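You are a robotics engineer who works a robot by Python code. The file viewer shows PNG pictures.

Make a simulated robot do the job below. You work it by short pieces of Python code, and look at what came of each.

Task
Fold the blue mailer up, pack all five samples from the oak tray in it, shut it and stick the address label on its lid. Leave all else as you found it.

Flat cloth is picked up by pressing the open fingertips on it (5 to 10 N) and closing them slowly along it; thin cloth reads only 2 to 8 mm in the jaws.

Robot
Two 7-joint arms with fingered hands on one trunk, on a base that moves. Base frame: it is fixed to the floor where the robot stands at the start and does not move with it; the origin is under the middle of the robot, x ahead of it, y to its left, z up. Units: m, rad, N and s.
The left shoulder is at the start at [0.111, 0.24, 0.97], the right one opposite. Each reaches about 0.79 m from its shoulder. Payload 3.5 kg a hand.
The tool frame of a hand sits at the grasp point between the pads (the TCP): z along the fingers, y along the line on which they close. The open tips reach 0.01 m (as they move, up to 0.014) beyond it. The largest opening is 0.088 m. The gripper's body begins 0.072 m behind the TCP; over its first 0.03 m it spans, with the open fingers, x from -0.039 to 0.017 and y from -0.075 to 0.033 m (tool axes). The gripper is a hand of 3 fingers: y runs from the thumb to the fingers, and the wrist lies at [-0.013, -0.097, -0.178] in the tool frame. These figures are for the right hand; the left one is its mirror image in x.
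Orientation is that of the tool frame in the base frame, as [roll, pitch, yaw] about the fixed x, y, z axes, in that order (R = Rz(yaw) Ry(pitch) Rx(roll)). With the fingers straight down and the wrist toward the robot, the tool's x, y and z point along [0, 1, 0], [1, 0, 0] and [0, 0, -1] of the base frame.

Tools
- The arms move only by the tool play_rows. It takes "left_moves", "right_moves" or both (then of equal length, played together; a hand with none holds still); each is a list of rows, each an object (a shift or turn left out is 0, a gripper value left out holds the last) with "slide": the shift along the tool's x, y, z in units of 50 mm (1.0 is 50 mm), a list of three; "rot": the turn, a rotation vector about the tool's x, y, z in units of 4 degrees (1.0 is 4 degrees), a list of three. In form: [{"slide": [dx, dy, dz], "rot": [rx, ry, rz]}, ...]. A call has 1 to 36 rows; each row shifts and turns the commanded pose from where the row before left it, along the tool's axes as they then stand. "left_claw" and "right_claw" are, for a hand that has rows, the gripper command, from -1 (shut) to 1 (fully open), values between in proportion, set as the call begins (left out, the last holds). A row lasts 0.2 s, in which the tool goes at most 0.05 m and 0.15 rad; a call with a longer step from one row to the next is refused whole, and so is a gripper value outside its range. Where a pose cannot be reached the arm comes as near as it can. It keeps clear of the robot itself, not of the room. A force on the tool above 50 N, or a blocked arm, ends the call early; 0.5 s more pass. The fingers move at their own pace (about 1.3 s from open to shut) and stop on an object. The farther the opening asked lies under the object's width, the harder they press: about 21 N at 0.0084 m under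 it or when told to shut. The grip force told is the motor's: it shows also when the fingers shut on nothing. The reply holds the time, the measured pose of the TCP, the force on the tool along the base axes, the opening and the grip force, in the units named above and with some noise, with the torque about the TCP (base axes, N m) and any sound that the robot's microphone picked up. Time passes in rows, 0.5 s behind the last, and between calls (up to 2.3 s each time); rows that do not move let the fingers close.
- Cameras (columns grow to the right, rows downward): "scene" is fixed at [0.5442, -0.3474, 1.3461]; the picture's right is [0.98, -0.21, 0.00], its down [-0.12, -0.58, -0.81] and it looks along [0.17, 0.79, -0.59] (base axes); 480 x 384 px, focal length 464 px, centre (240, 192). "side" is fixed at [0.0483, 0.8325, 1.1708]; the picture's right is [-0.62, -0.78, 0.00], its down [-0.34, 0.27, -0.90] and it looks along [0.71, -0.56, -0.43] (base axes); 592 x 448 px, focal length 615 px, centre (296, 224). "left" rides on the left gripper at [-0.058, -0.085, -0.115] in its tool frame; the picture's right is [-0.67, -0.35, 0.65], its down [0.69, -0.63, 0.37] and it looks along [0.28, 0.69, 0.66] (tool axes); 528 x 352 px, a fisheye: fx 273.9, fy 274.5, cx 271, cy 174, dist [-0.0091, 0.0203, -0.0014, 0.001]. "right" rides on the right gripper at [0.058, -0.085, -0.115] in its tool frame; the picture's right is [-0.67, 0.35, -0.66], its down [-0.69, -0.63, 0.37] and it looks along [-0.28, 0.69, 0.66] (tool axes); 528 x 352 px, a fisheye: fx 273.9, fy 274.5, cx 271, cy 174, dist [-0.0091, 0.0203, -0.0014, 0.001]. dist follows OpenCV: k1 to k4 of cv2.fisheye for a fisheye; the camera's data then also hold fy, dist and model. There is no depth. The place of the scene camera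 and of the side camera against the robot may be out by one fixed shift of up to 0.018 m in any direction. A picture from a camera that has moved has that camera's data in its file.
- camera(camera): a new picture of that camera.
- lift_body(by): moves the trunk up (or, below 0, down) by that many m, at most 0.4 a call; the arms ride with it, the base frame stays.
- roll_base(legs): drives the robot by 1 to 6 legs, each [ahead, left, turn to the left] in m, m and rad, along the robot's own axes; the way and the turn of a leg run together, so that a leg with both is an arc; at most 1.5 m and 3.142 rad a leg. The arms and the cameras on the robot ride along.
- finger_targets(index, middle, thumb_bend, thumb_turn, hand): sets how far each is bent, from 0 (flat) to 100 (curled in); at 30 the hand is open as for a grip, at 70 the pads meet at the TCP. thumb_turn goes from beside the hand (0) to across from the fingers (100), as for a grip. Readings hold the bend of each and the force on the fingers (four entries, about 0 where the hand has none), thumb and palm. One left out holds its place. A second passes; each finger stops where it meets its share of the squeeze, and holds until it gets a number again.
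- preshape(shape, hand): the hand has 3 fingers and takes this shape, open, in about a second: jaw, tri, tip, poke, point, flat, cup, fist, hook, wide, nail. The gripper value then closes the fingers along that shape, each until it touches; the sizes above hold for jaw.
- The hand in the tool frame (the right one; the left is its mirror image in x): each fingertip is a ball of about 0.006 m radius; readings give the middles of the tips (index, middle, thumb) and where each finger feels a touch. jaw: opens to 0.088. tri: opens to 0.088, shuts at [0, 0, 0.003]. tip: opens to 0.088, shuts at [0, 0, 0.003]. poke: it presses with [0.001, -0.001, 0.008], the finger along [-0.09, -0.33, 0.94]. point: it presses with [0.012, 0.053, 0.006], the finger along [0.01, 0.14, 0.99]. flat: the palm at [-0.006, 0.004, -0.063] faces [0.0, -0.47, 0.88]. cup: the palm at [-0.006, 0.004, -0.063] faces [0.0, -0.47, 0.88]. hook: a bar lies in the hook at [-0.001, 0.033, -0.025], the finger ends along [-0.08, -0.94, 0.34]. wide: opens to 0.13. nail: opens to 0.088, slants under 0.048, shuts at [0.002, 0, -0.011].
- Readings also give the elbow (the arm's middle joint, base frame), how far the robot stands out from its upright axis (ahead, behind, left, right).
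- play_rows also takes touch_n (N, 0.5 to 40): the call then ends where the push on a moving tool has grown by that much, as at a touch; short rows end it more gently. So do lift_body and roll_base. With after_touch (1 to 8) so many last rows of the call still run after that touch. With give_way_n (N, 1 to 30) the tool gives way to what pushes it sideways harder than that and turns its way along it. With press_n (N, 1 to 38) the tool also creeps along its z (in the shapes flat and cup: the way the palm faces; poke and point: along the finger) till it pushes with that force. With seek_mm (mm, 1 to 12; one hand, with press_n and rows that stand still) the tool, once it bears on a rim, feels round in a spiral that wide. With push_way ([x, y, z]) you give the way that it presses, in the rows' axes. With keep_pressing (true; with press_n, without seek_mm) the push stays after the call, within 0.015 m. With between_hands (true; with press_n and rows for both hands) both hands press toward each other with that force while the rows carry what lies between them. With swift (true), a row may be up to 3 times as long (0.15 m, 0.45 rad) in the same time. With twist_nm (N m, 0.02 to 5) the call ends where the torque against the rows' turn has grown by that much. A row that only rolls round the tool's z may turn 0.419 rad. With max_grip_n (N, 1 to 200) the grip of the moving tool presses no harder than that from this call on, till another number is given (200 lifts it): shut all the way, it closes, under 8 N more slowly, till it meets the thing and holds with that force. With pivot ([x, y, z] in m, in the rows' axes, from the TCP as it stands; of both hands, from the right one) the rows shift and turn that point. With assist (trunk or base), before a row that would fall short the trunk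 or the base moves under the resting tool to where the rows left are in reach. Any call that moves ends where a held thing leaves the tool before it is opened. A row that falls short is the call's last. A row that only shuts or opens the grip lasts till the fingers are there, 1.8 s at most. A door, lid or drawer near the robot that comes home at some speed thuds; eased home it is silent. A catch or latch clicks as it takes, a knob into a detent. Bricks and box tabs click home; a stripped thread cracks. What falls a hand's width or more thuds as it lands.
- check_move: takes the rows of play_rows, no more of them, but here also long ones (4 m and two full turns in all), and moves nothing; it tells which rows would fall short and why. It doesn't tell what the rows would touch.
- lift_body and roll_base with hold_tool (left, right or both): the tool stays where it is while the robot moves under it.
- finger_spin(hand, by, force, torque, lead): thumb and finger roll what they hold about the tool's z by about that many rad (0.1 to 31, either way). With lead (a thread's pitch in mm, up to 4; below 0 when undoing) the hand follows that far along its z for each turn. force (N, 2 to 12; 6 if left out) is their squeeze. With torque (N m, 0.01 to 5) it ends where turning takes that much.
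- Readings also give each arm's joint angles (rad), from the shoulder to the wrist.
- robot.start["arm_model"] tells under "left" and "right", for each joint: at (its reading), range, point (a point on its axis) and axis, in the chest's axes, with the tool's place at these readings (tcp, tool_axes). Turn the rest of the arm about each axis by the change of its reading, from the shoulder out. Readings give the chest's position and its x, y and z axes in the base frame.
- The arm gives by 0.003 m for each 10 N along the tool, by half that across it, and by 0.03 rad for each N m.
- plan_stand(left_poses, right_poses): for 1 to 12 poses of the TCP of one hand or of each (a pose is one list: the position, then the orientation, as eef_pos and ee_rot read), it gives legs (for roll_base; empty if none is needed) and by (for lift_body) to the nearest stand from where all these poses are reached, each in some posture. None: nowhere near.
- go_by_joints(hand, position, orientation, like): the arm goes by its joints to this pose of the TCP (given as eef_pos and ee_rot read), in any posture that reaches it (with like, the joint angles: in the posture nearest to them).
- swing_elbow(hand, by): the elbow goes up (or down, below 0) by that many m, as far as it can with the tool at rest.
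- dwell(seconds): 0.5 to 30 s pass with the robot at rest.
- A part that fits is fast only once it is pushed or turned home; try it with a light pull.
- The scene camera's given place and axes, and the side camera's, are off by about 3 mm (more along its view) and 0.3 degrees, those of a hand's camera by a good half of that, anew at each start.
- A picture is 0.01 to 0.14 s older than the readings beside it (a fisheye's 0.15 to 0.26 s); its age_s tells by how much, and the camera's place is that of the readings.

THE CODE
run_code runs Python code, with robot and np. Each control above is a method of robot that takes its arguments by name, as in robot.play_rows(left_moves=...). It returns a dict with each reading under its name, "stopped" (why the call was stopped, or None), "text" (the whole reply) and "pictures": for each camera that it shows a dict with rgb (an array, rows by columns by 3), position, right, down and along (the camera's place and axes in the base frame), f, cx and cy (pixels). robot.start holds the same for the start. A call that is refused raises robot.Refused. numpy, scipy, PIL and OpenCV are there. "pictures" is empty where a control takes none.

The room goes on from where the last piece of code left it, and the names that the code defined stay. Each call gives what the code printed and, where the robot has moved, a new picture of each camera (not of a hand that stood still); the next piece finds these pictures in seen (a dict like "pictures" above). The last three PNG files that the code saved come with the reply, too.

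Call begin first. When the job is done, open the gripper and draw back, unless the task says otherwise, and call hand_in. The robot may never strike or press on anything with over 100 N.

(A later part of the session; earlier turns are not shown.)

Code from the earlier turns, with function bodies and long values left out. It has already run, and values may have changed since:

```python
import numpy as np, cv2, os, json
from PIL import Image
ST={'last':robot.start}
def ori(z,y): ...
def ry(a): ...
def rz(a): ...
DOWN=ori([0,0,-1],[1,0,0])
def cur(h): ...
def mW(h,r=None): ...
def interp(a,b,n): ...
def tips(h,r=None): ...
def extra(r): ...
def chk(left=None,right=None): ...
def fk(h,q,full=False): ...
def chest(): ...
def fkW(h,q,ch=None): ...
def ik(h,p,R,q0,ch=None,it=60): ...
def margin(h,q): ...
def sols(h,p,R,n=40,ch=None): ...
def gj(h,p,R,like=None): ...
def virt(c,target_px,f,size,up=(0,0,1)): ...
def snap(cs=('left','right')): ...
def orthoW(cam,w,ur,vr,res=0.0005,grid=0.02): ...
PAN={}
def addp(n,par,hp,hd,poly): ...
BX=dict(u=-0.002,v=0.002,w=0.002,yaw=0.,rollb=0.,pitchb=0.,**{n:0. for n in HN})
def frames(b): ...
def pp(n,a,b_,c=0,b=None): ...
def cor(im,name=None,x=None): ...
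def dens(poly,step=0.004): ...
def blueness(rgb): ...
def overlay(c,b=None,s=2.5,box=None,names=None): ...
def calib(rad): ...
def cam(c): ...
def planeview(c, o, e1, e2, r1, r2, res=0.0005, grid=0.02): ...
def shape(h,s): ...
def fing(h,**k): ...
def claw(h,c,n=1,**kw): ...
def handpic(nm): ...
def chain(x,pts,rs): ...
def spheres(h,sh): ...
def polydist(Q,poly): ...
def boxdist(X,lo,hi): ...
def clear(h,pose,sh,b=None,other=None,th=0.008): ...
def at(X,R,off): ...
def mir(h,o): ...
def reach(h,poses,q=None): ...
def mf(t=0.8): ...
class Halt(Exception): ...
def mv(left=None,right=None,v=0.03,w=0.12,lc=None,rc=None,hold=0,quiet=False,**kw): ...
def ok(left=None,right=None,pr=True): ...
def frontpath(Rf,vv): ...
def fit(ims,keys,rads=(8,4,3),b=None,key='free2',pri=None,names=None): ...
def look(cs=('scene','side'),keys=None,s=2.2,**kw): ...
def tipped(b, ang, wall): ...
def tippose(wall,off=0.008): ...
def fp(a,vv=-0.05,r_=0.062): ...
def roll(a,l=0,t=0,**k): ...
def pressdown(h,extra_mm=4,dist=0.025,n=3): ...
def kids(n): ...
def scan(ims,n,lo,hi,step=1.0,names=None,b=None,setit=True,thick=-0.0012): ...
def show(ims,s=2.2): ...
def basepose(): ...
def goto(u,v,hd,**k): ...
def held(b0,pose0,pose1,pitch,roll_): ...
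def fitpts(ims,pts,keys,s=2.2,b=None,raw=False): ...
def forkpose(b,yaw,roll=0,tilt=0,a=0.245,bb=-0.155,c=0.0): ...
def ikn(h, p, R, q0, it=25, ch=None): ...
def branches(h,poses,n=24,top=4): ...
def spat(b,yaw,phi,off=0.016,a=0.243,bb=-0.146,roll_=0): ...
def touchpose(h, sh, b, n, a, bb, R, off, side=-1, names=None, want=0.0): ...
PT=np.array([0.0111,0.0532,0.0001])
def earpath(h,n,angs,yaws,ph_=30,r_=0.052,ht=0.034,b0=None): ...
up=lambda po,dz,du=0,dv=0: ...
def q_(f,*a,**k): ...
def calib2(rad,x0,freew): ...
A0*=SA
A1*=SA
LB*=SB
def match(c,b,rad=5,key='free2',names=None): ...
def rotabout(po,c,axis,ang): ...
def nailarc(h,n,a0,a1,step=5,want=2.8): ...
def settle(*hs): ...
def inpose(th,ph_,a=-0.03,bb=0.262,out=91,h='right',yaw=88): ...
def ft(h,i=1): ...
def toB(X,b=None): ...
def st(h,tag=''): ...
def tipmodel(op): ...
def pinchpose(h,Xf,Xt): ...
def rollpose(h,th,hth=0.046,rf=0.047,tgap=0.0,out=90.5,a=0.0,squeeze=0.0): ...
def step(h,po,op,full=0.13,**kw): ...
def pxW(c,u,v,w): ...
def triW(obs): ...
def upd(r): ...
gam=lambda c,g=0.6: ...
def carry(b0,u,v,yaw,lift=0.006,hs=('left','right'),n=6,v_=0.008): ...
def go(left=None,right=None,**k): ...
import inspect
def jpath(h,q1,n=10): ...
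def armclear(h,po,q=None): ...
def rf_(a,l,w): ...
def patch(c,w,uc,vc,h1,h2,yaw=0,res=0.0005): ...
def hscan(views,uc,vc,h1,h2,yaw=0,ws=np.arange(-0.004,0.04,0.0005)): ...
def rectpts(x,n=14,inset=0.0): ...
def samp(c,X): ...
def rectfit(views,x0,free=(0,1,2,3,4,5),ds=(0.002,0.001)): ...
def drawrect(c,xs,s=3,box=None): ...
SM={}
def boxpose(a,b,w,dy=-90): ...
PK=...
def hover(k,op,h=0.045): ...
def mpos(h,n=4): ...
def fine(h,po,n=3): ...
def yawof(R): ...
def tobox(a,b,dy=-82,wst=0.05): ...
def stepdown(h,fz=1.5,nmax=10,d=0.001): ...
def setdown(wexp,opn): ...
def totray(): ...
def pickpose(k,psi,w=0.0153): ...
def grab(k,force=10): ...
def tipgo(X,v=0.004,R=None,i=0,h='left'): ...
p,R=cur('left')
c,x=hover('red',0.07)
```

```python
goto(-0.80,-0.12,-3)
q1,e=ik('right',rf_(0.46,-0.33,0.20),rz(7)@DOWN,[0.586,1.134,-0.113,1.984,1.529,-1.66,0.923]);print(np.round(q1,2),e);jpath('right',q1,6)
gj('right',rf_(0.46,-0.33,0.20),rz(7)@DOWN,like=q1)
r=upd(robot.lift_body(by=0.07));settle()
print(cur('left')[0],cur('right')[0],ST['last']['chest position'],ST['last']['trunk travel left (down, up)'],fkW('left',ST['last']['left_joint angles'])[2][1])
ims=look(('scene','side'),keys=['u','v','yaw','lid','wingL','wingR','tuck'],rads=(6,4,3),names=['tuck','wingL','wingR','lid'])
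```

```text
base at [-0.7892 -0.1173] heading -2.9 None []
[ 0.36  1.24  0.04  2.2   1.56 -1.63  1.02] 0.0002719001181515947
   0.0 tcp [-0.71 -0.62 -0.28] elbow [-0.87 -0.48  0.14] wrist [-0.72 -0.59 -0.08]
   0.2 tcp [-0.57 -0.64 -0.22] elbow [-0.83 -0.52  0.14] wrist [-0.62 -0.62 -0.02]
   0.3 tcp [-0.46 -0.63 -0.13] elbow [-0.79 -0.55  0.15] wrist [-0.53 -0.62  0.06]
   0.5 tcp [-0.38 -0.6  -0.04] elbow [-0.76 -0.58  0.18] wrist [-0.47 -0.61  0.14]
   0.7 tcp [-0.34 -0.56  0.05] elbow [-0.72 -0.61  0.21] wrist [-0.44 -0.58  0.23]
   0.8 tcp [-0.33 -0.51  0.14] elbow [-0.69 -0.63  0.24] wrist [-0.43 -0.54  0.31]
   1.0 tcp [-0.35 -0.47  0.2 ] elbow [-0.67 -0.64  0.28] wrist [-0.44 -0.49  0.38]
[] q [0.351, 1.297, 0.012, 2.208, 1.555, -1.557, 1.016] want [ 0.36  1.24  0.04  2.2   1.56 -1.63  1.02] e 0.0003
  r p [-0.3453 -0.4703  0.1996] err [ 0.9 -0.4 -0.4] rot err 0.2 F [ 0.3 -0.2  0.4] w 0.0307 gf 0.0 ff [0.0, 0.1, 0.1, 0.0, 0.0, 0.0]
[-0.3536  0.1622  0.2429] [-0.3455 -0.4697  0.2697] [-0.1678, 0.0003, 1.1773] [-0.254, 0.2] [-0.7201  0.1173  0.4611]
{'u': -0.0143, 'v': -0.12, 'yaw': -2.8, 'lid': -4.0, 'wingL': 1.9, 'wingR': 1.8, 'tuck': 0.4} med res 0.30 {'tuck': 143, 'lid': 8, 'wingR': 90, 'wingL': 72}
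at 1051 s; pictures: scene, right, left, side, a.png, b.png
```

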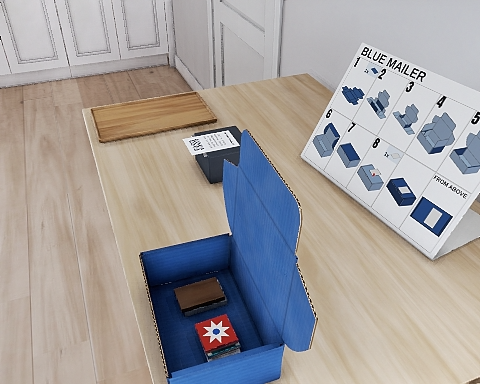

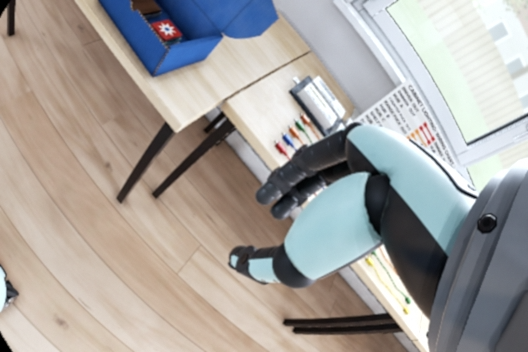

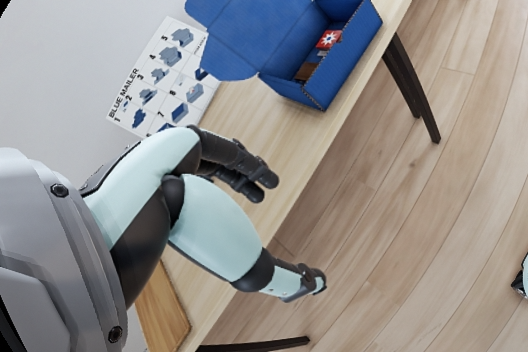

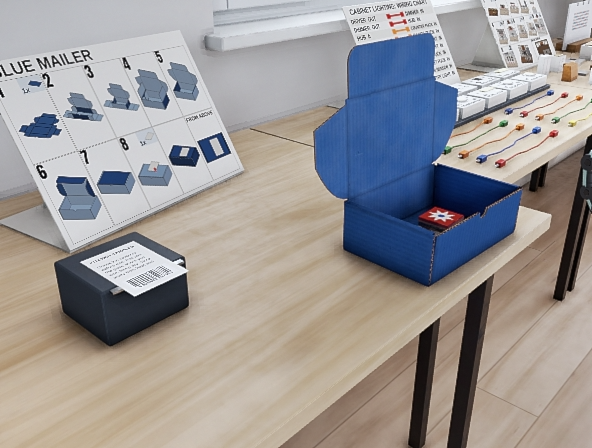

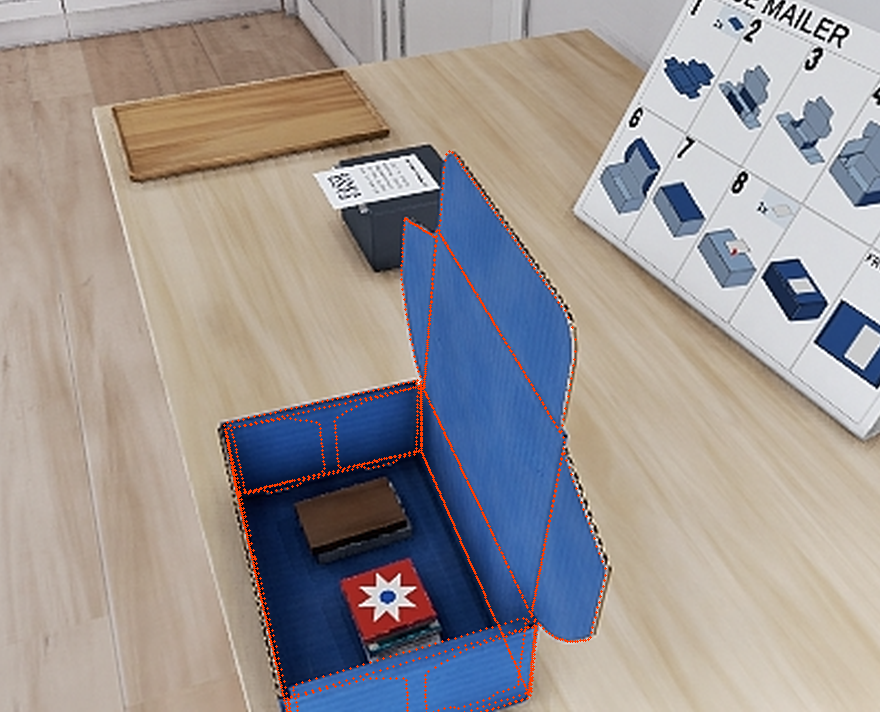

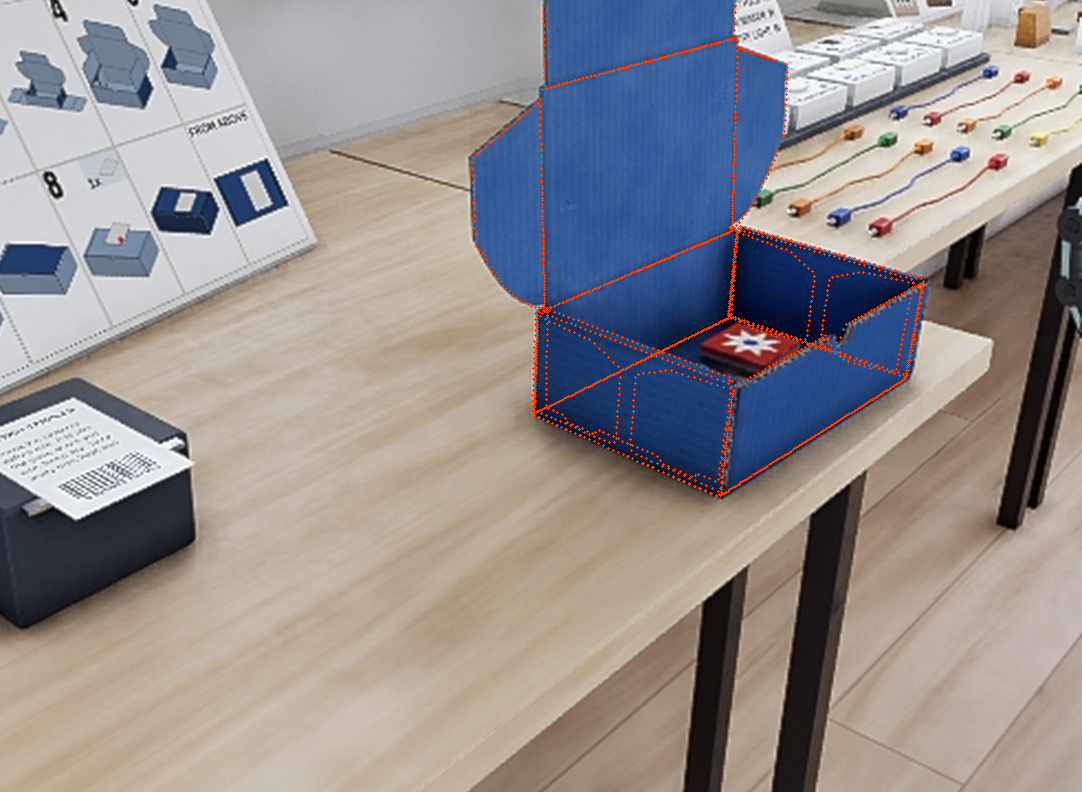

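```python
goto(-0.45,-0.10,-3)
BX.update(wingL=1,wingR=1,tuck=0)
def tuckpin(h,b,depth=0.045,bx=None,dy=0):
    bx=bx or BX;Rt=frames(bx)['tuck'][0];z=-Rt[:,0];y=-Rt[:,2]
    return (pp('tuck',0.3738-depth,b,-0.0012,bx),ori(z,y))
def wingpath(h,angs,yaws,phs,hh=0.098,r_=0.054):
    s,n=(1,'wingL') if h=='left' else (-1,'wingR');out=[]
    for a,y,ph in zip(angs,yaws,phs):
        b=dict(BX,**{n:a});R=rz(BX['yaw']-s*y)@ry(-ph)@DOWN
        out.append(touchpose(h,'point',b,n,A1+hh,s*(LB+r_),R,mir(h,PT),want=0.5))
    return out
WA=[-12,0,20,40,60,75,90,100,110,118];WY=[92,92,92,90,88,85,82,80,78,76];WP_=[25]*10
TP={'right':tuckpin('right',0.015),'left':tuckpin('left',-0.015)}
print(TP)
WL=wingpath('left',WA,WY,WP_);WR=wingpath('right',WA,WY,WP_)
for a,po in zip(WA,WL): print(a,po[0],clear('left',po,'point',dict(BX,wingL=a),th=0.02,other=(TP['right'],-1)))
print('left');reach('left',[cur('left')]+WL[::3]);reach('left',[cur('left'),up(TP['left'],0.07),TP['left']])
print('right');reach('right',[cur('right')]+WR[::3]);reach('right',[cur('right'),up(TP['right'],0.07),TP['right']])
```

```text
base at [-0.4418 -0.0995] heading -3.6 None []
{'right': (array([ 0.079 , -0.1096,  0.2527]), array([[ 0.0497,  0.9958, -0.0767],
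       [ 0.9988, -0.0496,  0.0038],
       [-0.    , -0.0768, -0.997 ]])), 'left': (array([ 0.0775, -0.1396,  0.2527]), array([[ 0.0497,  0.9958, -0.0767],
       [ 0.9988, -0.0496,  0.0038],
       [-0.    , -0.0768, -0.997 ]]))}
-12 [0.1172 0.083  0.152 ] {'wingL': ('index', -0.2)}
0 [0.1034 0.0874 0.1531] {'wingL': ('index', -0.3)}
20 [0.0835 0.0878 0.1546] {'wingL': ('index', 0.2)}
40 [0.064  0.0822 0.156 ] {'wingL': ('index', 0.2)}
60 [0.0476 0.0708 0.1571] {'wingL': ('index', 0.2)}
75 [0.0371 0.0595 0.1576] {'wingL': ('index', 0.2)}
90 [0.03   0.0465 0.1579] {'wingL': ('index', 0.2)}
100 [0.0272 0.0372 0.158 ] {'wingL': ('index', 0.2)}
110 [0.0261 0.0279 0.1579] {'wingL': ('index', 0.2)}
118 [0.0261 0.0205 0.1577] {'wingL': ('index', 0.2)}
left
    [ 1.02  1.71 -1.14  2.29  1.27 -0.88  1.11] e 0.0001 elbow [-0.27  0.41  0.51]
    [ 0.99  0.82 -0.89  0.87  2.83 -1.59 -1.23] e 0.0002 elbow [-0.13  0.28  0.35]
    [ 0.82  1.01 -0.86  1.3   2.75 -1.33 -1.21] e 0.0001 elbow [-0.18  0.34  0.35]
    [ 0.72  1.1  -0.86  1.63  2.55 -0.93 -1.14] e 0.0002 elbow [-0.21  0.36  0.35]
    [ 0.73  1.11 -0.92  1.75  2.38 -0.7  -1.05] e 0.0001 elbow [-0.2   0.36  0.35]
    [ 1.02  1.71 -1.14  2.29  1.27 -0.88  1.11] e 0.0001 elbow [-0.27  0.41  0.51]
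    [ 1.64  0.59 -1.2   1.66  1.66 -1.88  2.  ] e 0.0001 elbow [-0.06  0.16  0.49]
    [ 1.51  0.55 -1.25  1.66  1.47 -1.79  2.  ] e 0.0001 elbow [-0.06  0.16  0.44]
right
    [ 0.58  1.51 -0.45  2.11  1.5  -1.22  0.99] e 0.0001 elbow [-0.34 -0.64  0.45]
    [ 0.94  0.68 -0.58  0.83  2.58 -1.74 -1.09] e 0.0000 elbow [-0.18 -0.49  0.32]
    [ 0.72  0.83 -0.54  1.27  2.51 -1.53 -1.  ] e 0.0002 elbow [-0.23 -0.54  0.3 ]
    [ 0.58  0.88 -0.54  1.6   2.28 -1.2  -0.88] e 0.0000 elbow [-0.27 -0.56  0.29]
    [ 0.56  0.87 -0.57  1.71  2.09 -1.01 -0.76] e 0.0001 elbow [-0.28 -0.56  0.28]
    [ 0.58  1.51 -0.45  2.11  1.5  -1.22  0.99] e 0.0001 elbow [-0.34 -0.64  0.45]
    [ 1.5   0.45 -0.98  1.6   1.59 -2.1   1.99] e 0.0000 elbow [-0.1  -0.38  0.44]
    [ 1.36  0.41 -1.03  1.6   1.4  -1.99  1.94] e 0.0001 elbow [-0.1  -0.38  0.39]
at 1054 s; pictures: scene, right, left, side
```

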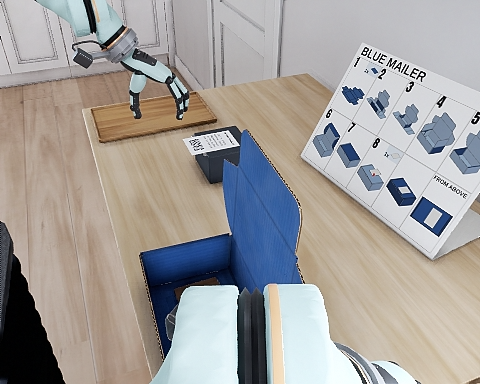

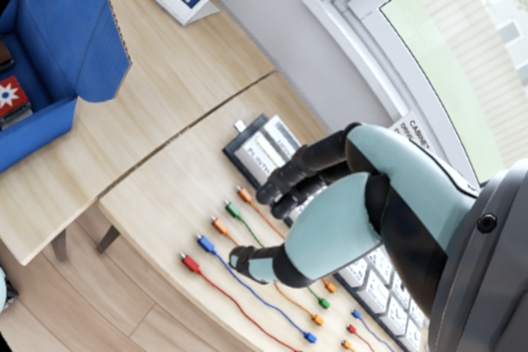

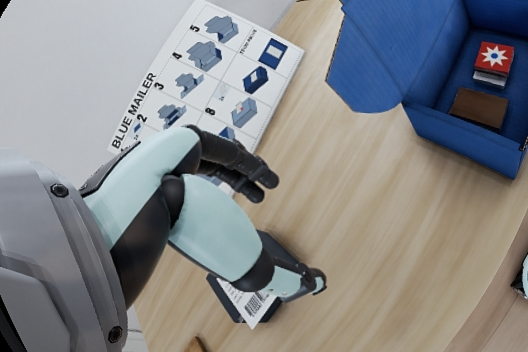

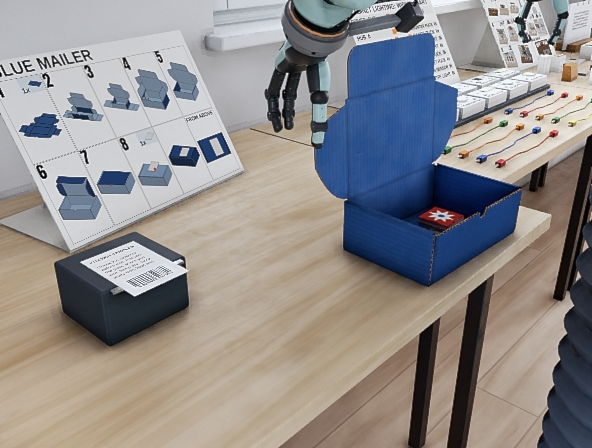

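```python
shape('left','point')
go(right=[up(cur('right'),0.07,0,0.1),up(TP['right'],0.08)],rc=-0.2,v=0.035)
fine('right',up(TP['right'],0.06),1)
go(right=TP['right'],v=0.01)
print(mf(0.5),np.round(toB(tips('right'))*1000).tolist(),np.round(toB(TP['right'][0][None])*1000))
ims=look(('side','right','left'))
```

```text
{'left': array([-0.21, -0.1 ,  0.15]), 'right': array([-0.17, -0.26, -0.1 ])} [[114.0, 22.0, 245.0], [114.0, 8.0, 245.0], [68.0, 17.0, 250.0]] [[ 93.  15. 251.]]
at 1063 s; pictures: scene, right, left, side, a.png, b.png, c.png
```

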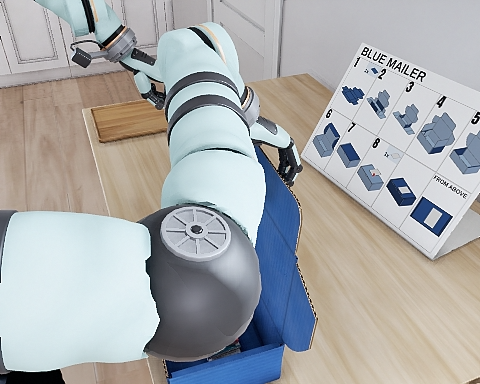

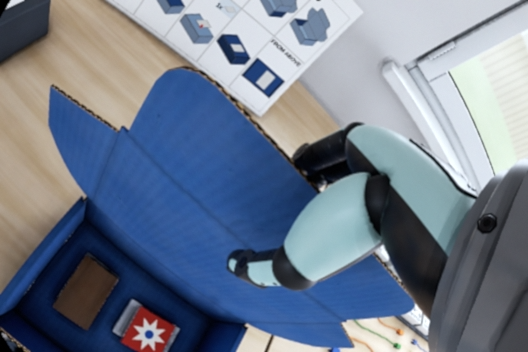

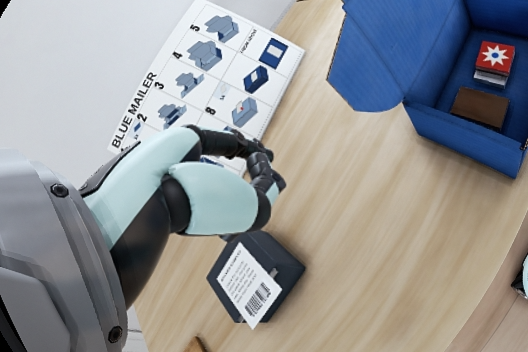

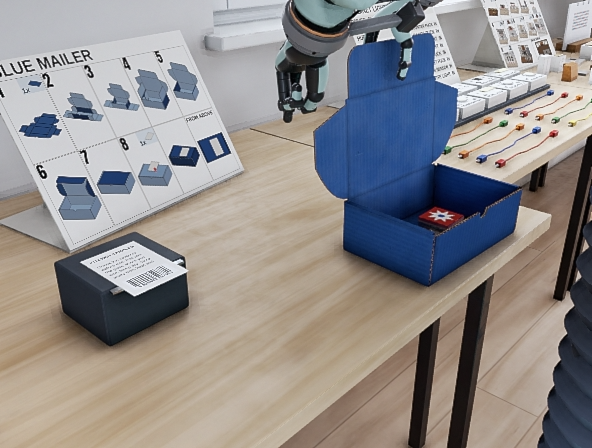

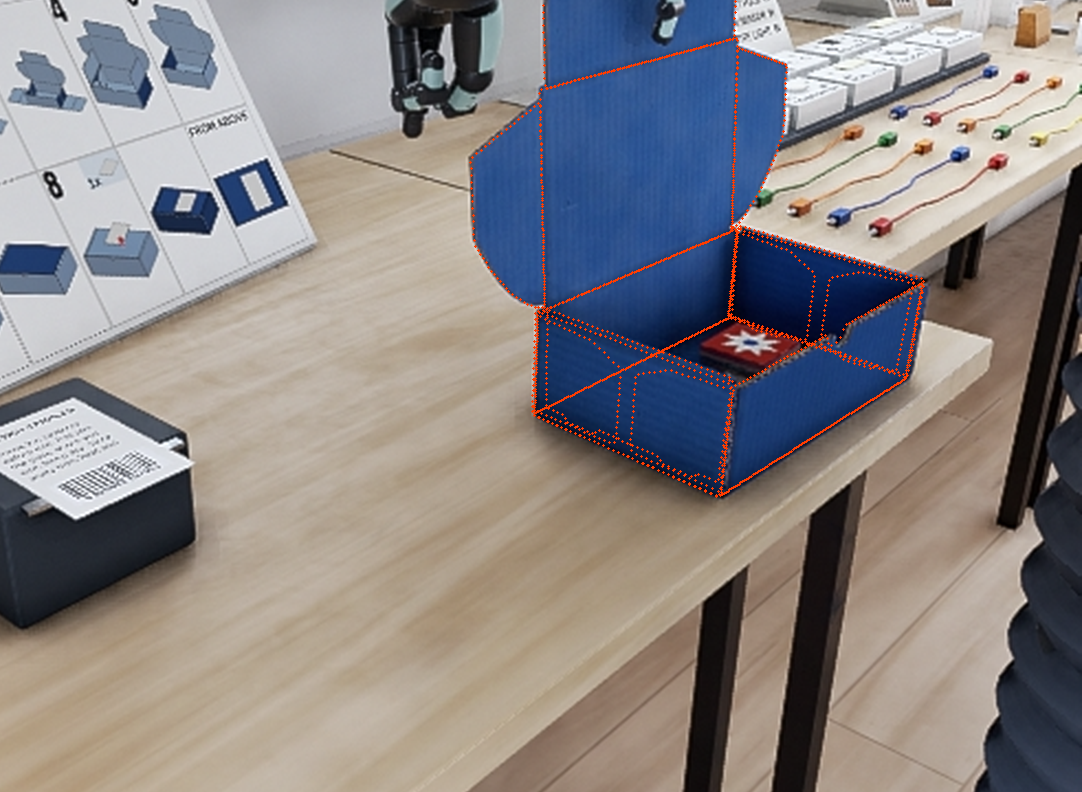

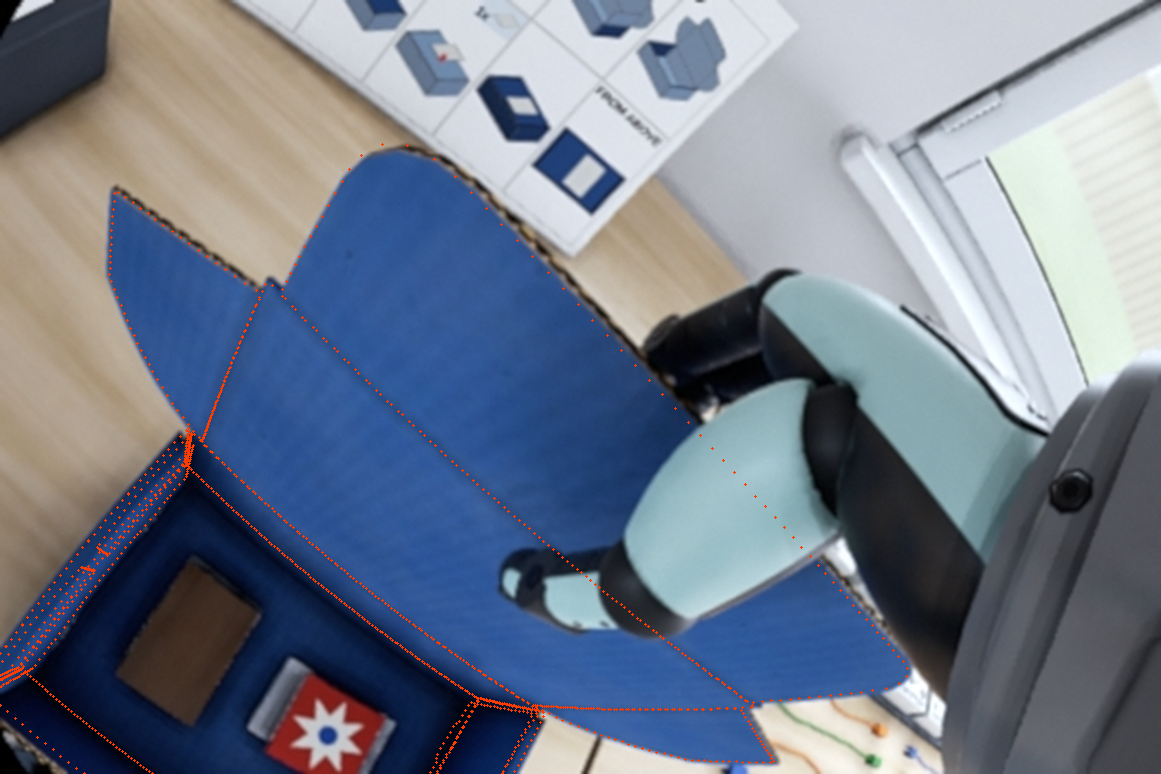

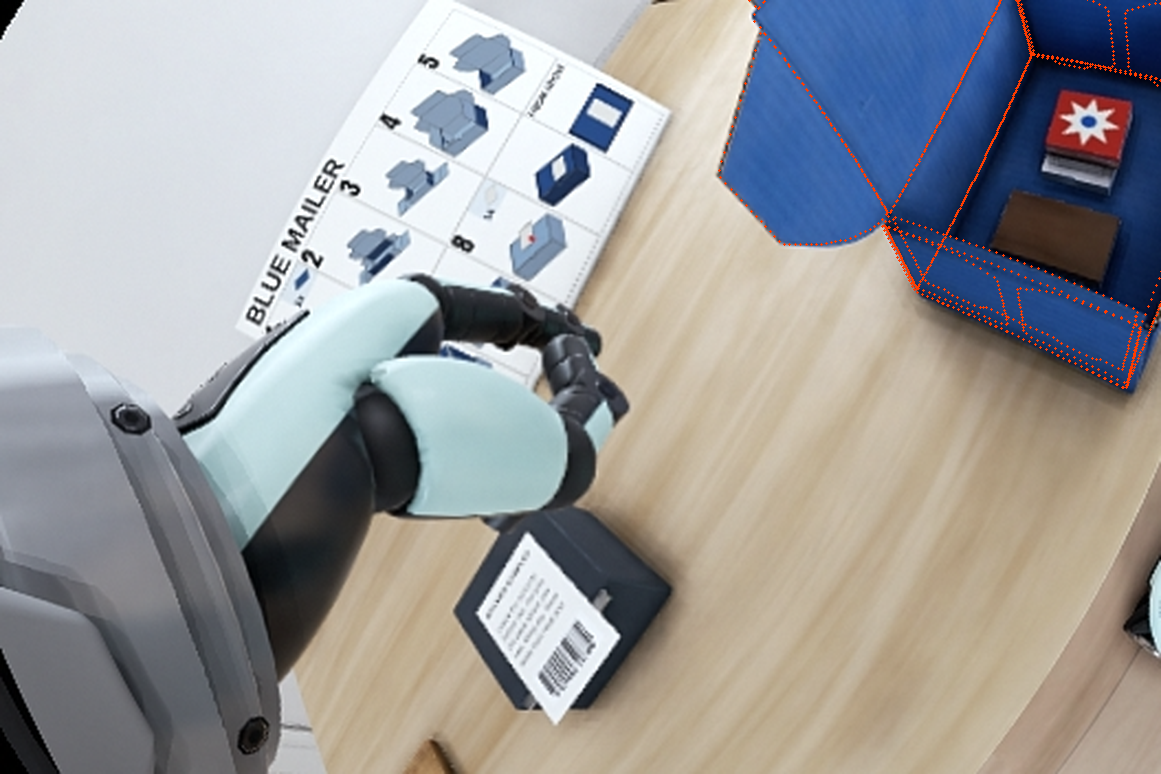

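```python
claw('right',-1,6,max_grip_n=20);st('right','pinch')
def pressalong(h,fz,d=0.001,nmax=14):
    for k in range(nmax):
        p,R=cur(h);go(**{h:(p+d*R[:,2],R)},v=0.002);f=mf(0.5)[h]
        if f[2]>fz: break
    print('press',k+1,mW(h)[0],f,ST['last'][h+'_finger forces'])
pressalong('right',7.5)
pre=[(np.array([0.06,0.16,0.2]),rz(-60)@ry(-15)@DOWN),up(WL[0],0.01,0.008,0.05),up(WL[0],0,0.004)]
P=[cur('left')]+pre
print([clear('left',p,'point',th=0.015) for a,b in zip(P,P[1:]) for p in interp(a,b,4)])
print(ok(left=pre+WL))
go(left=pre,v=0.025)
st('left');print(mf(0.5),ST['last']['left_joint angles'])
ims=look(('side','right'))
```

```text
pinch tips(box) [[93.0, 22.0, 246.0], [94.0, 10.0, 246.0], [83.0, 19.0, 249.0]] F [ 0.38 -0.18 -0.1 ] ff [12.7, 5.1, 0.1, 0.0, 17.4, 0.0] bend [71.0, 71.0, 68.0, 100.0]
press 5 [ 0.0783 -0.108   0.2506] [ 0.61 -0.4   7.96] [14.0, 6.1, 0.0, 0.0, 19.9, 0.0]
[{}, {}, {}, {}, {}, {}, {}, {}, {}, {}, {}, {}]
True
 tips(box) [[109.0, 162.0, 174.0], [131.0, 235.0, 191.0], [107.0, 196.0, 182.0]] F [-0.37 -0.04 -0.18] ff [0.1, 0.0, 0.0, 0.0, 0.0, 0.0] bend [28.0, 100.0, 98.0, 88.0]
{'left': array([0.07, 0.09, 0.3 ]), 'right': array([0.35, 0.43, 8.12])} [0.883, 0.719, -0.517, 0.892, 2.567, -1.751, -1.065]
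at 1075 s; pictures: scene, right, left, side, a.png, b.png
```

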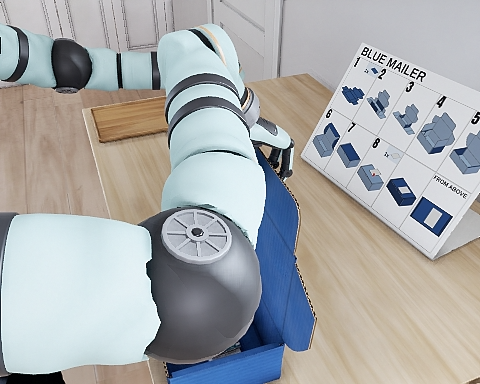

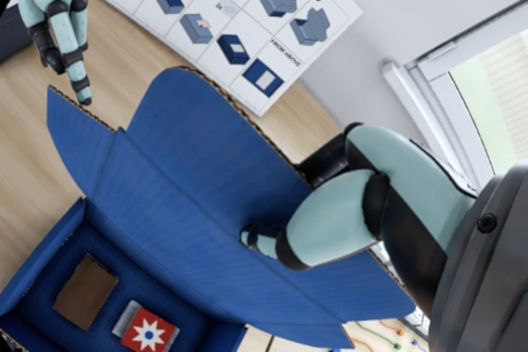

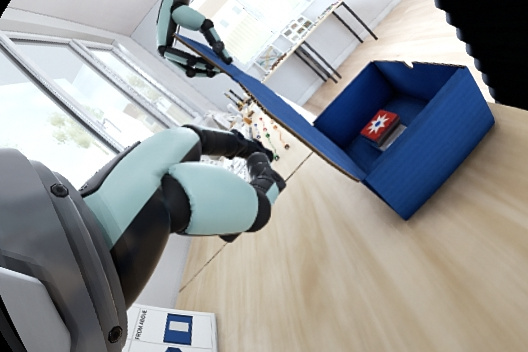

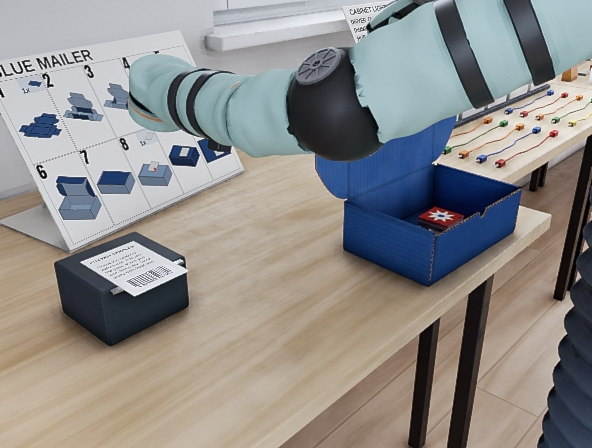

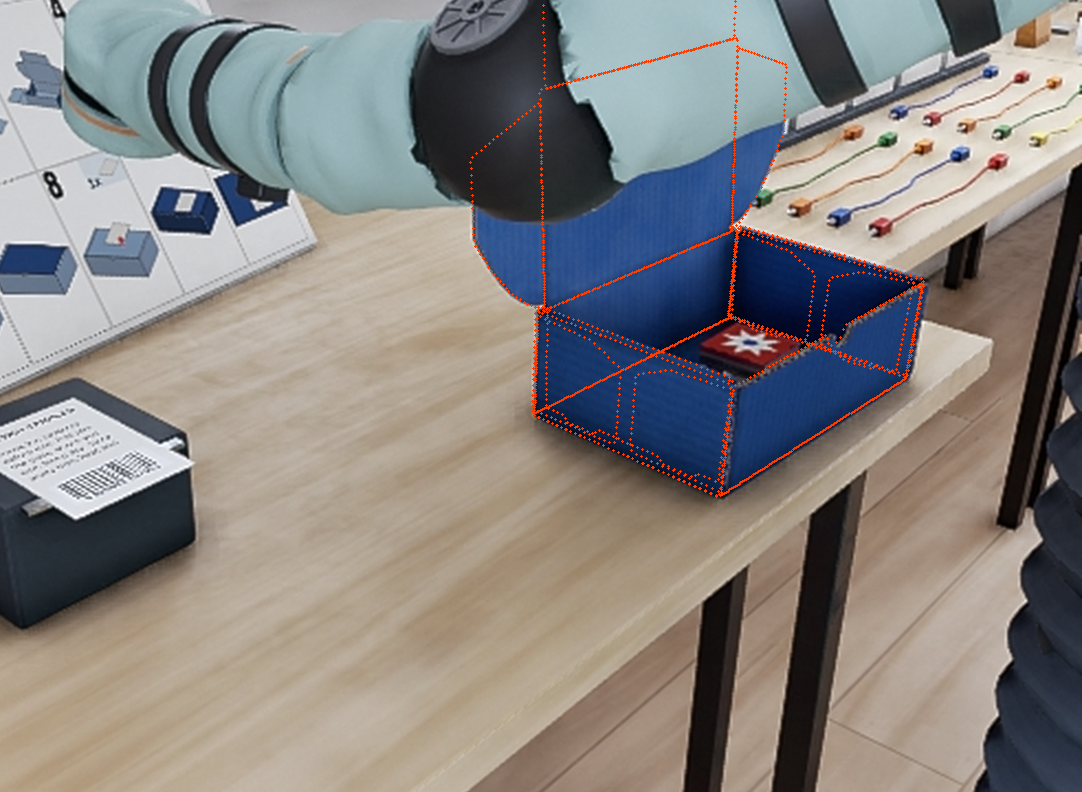

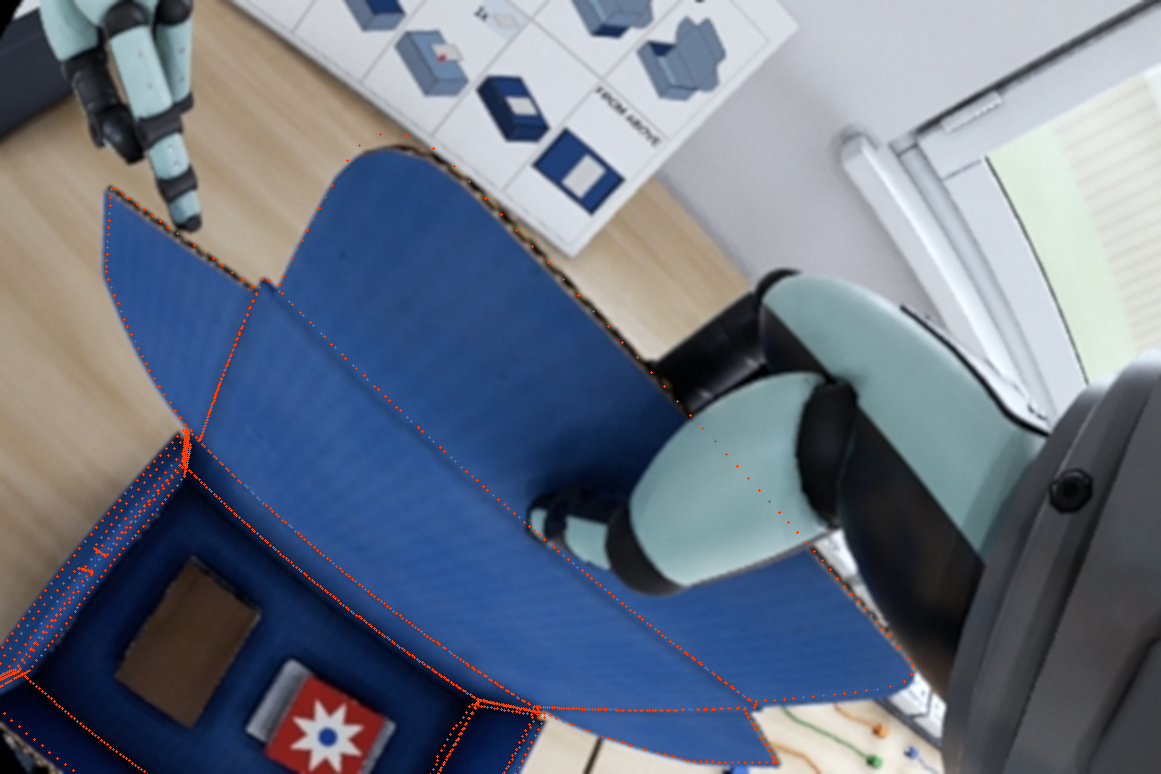

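```python
for a,po in list(zip(WA,WL))[:5]:
    go(left=po,v=0.004,w=0.05);print(a,mf(0.5))
BX['wingL']=60
ims=look(('side','right','left'))
```

```text
-12 {'left': array([ 0.09, -0.07, -0.24]), 'right': array([0.44, 0.62, 7.72])}
0 {'left': array([-0.34, -0.3 , -0.11]), 'right': array([0.35, 0.83, 7.5 ])}
20 {'left': array([ 1.96, -0.14, -0.55]), 'right': array([-0.39,  0.83,  7.94])}
40 {'left': array([ 1.84,  0.95, -0.13]), 'right': array([-0.66,  1.22,  4.77])}
60 {'left': array([ 1.06,  0.88, -0.05]), 'right': array([-1.49,  0.16,  0.9 ])}
at 1084 s; pictures: scene, left, side, a.png, b.png, c.png
```

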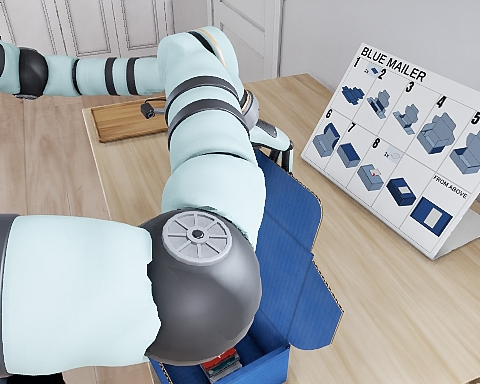

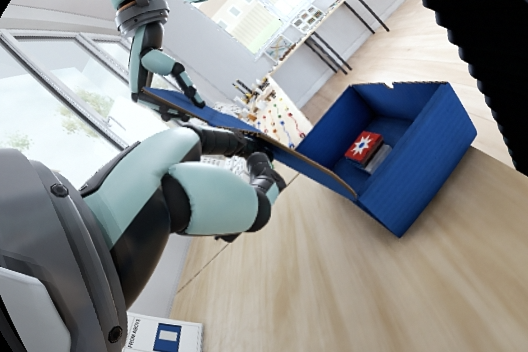

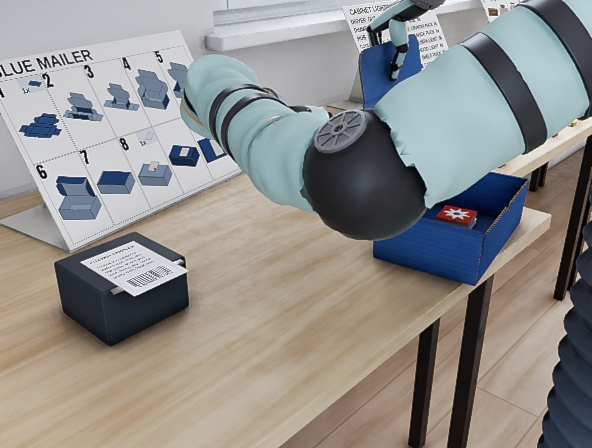

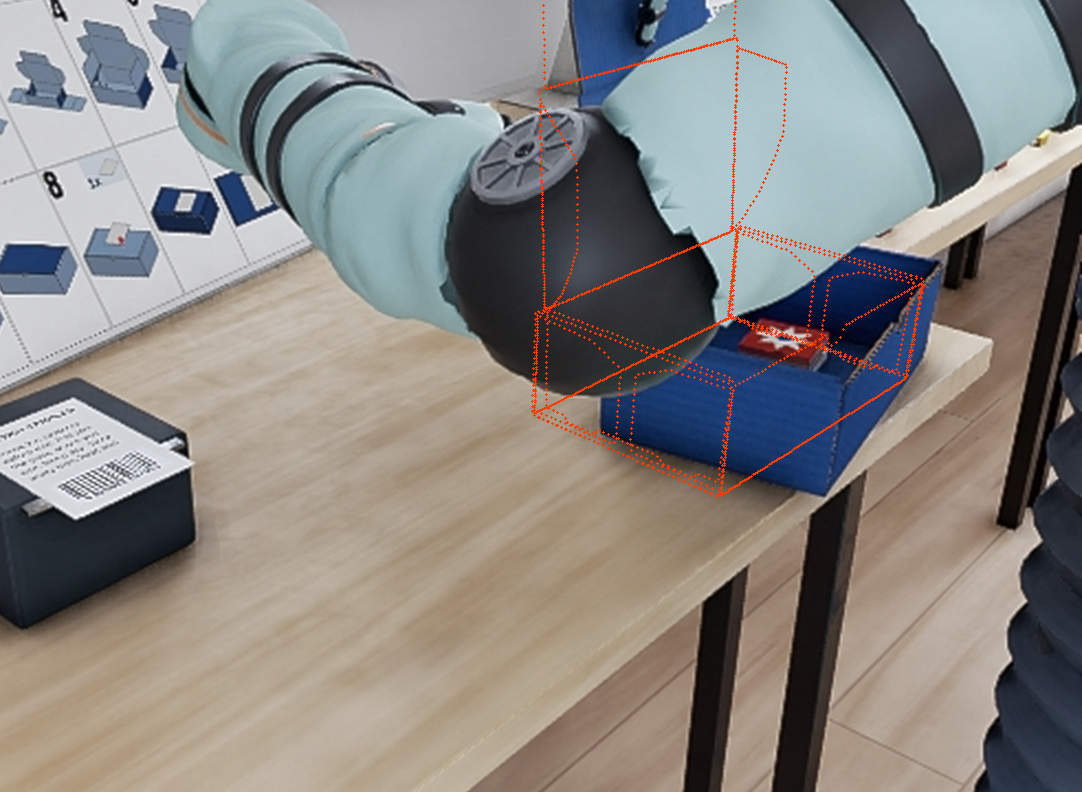

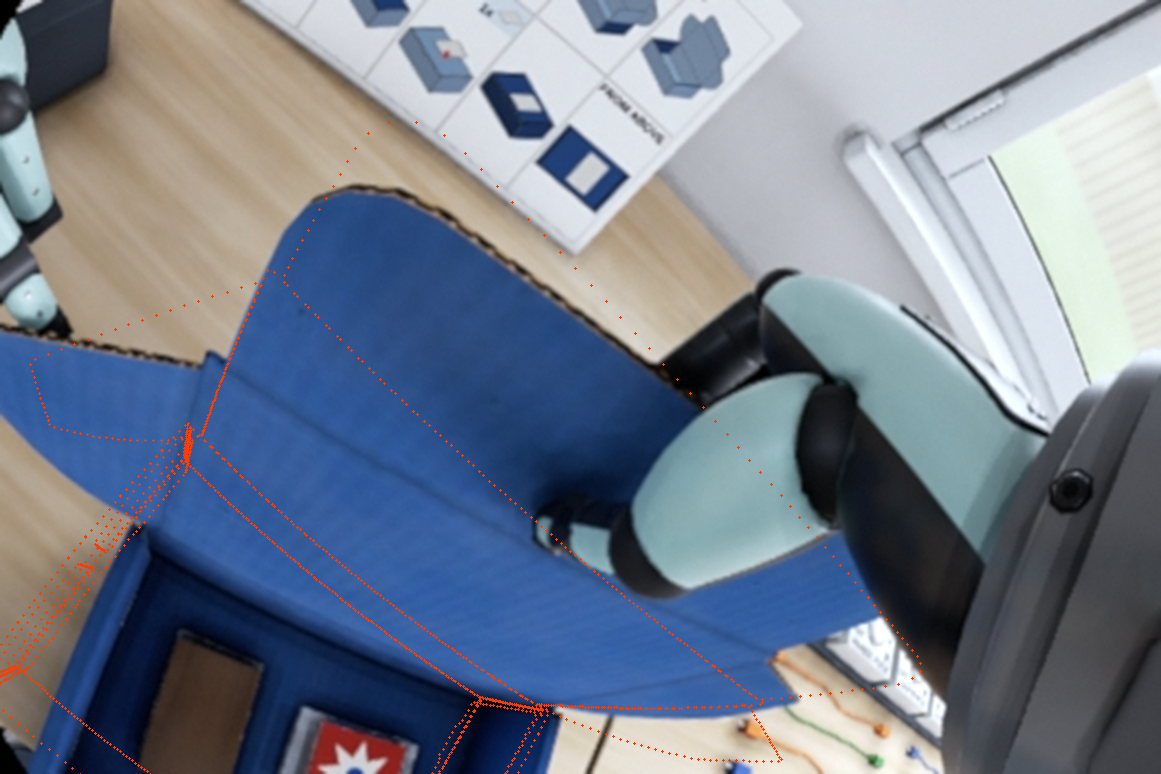

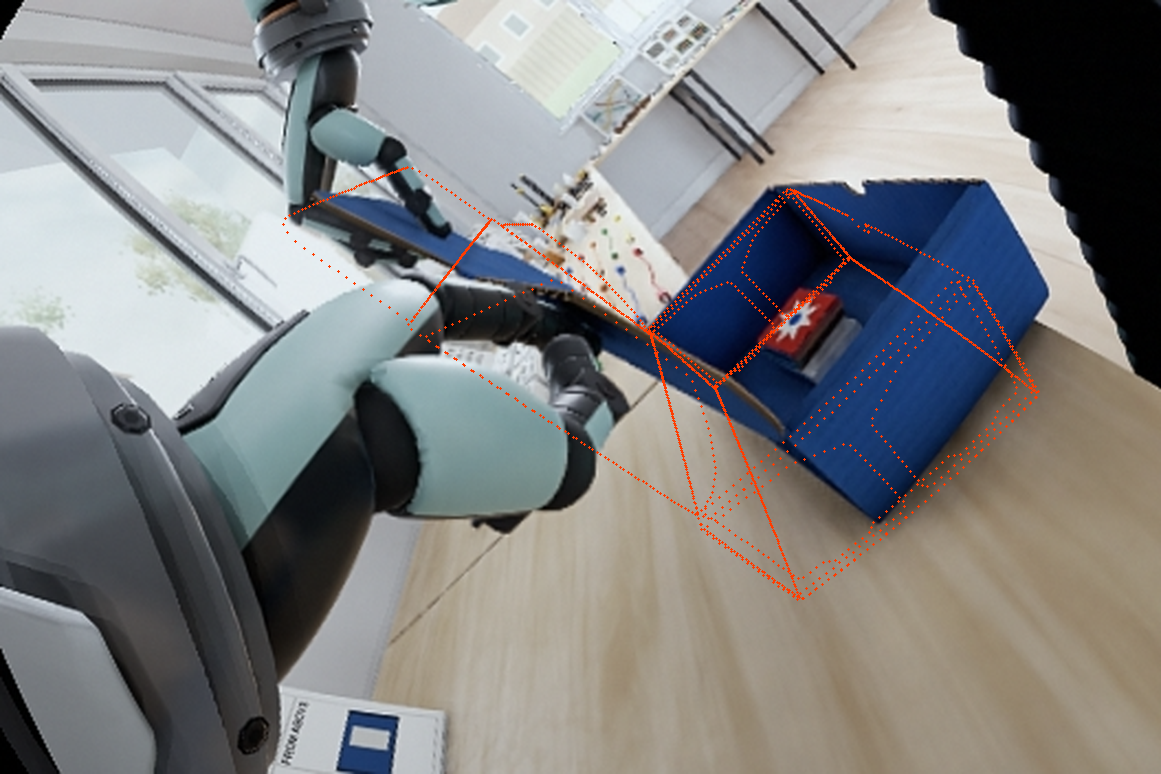

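```python
cs=ims[0]
P1=pxW(cs,475,284.5,0.0);P2=pxW(cs,373.6,265.5,0.0);print(P1,P2)
d=P2-P1;yw=np.degrees(np.arctan2(d[1],d[0]));cen=(P1+P2)/2+rz(yw)@[0,-0.122,0];print(yw,cen)
BX.update(u=cen[0],v=cen[1],yaw=yw,lid=-14,tuck=8,wingL=22)
ims=[cam(c) for c in('scene','side','right','left')]
fit(ims,['u','v','yaw','lid','tuck','wingL','wingR'],rads=(14,10,6,3),names=['tuck','wingL','wingR','lid'])
show(ims[1:]);print([np.round(pp('base',a,b),3) for a in(-A0,A0) for b in(-0.12,0.12)])
```

```text
[-0.1313 -0.0477  0.    ] [0.0039 0.0039 0.    ]
20.881755936277152 [-0.0202 -0.1358  0.    ]
{'u': -0.0346, 'v': -0.1449, 'yaw': 10.7, 'lid': -10.9, 'tuck': -3.5, 'wingL': 13.0, 'wingR': 0.5} med res 0.53 {'tuck': 101, 'lid': 7, 'wingR': 66, 'wingL': 28}
[array([-0.089, -0.277,  0.002]), array([-0.133, -0.041,  0.002]), array([ 0.064, -0.249,  0.002]), array([ 0.019, -0.013,  0.002])]
at 1084 s; pictures: a.png, b.png, c.png
```

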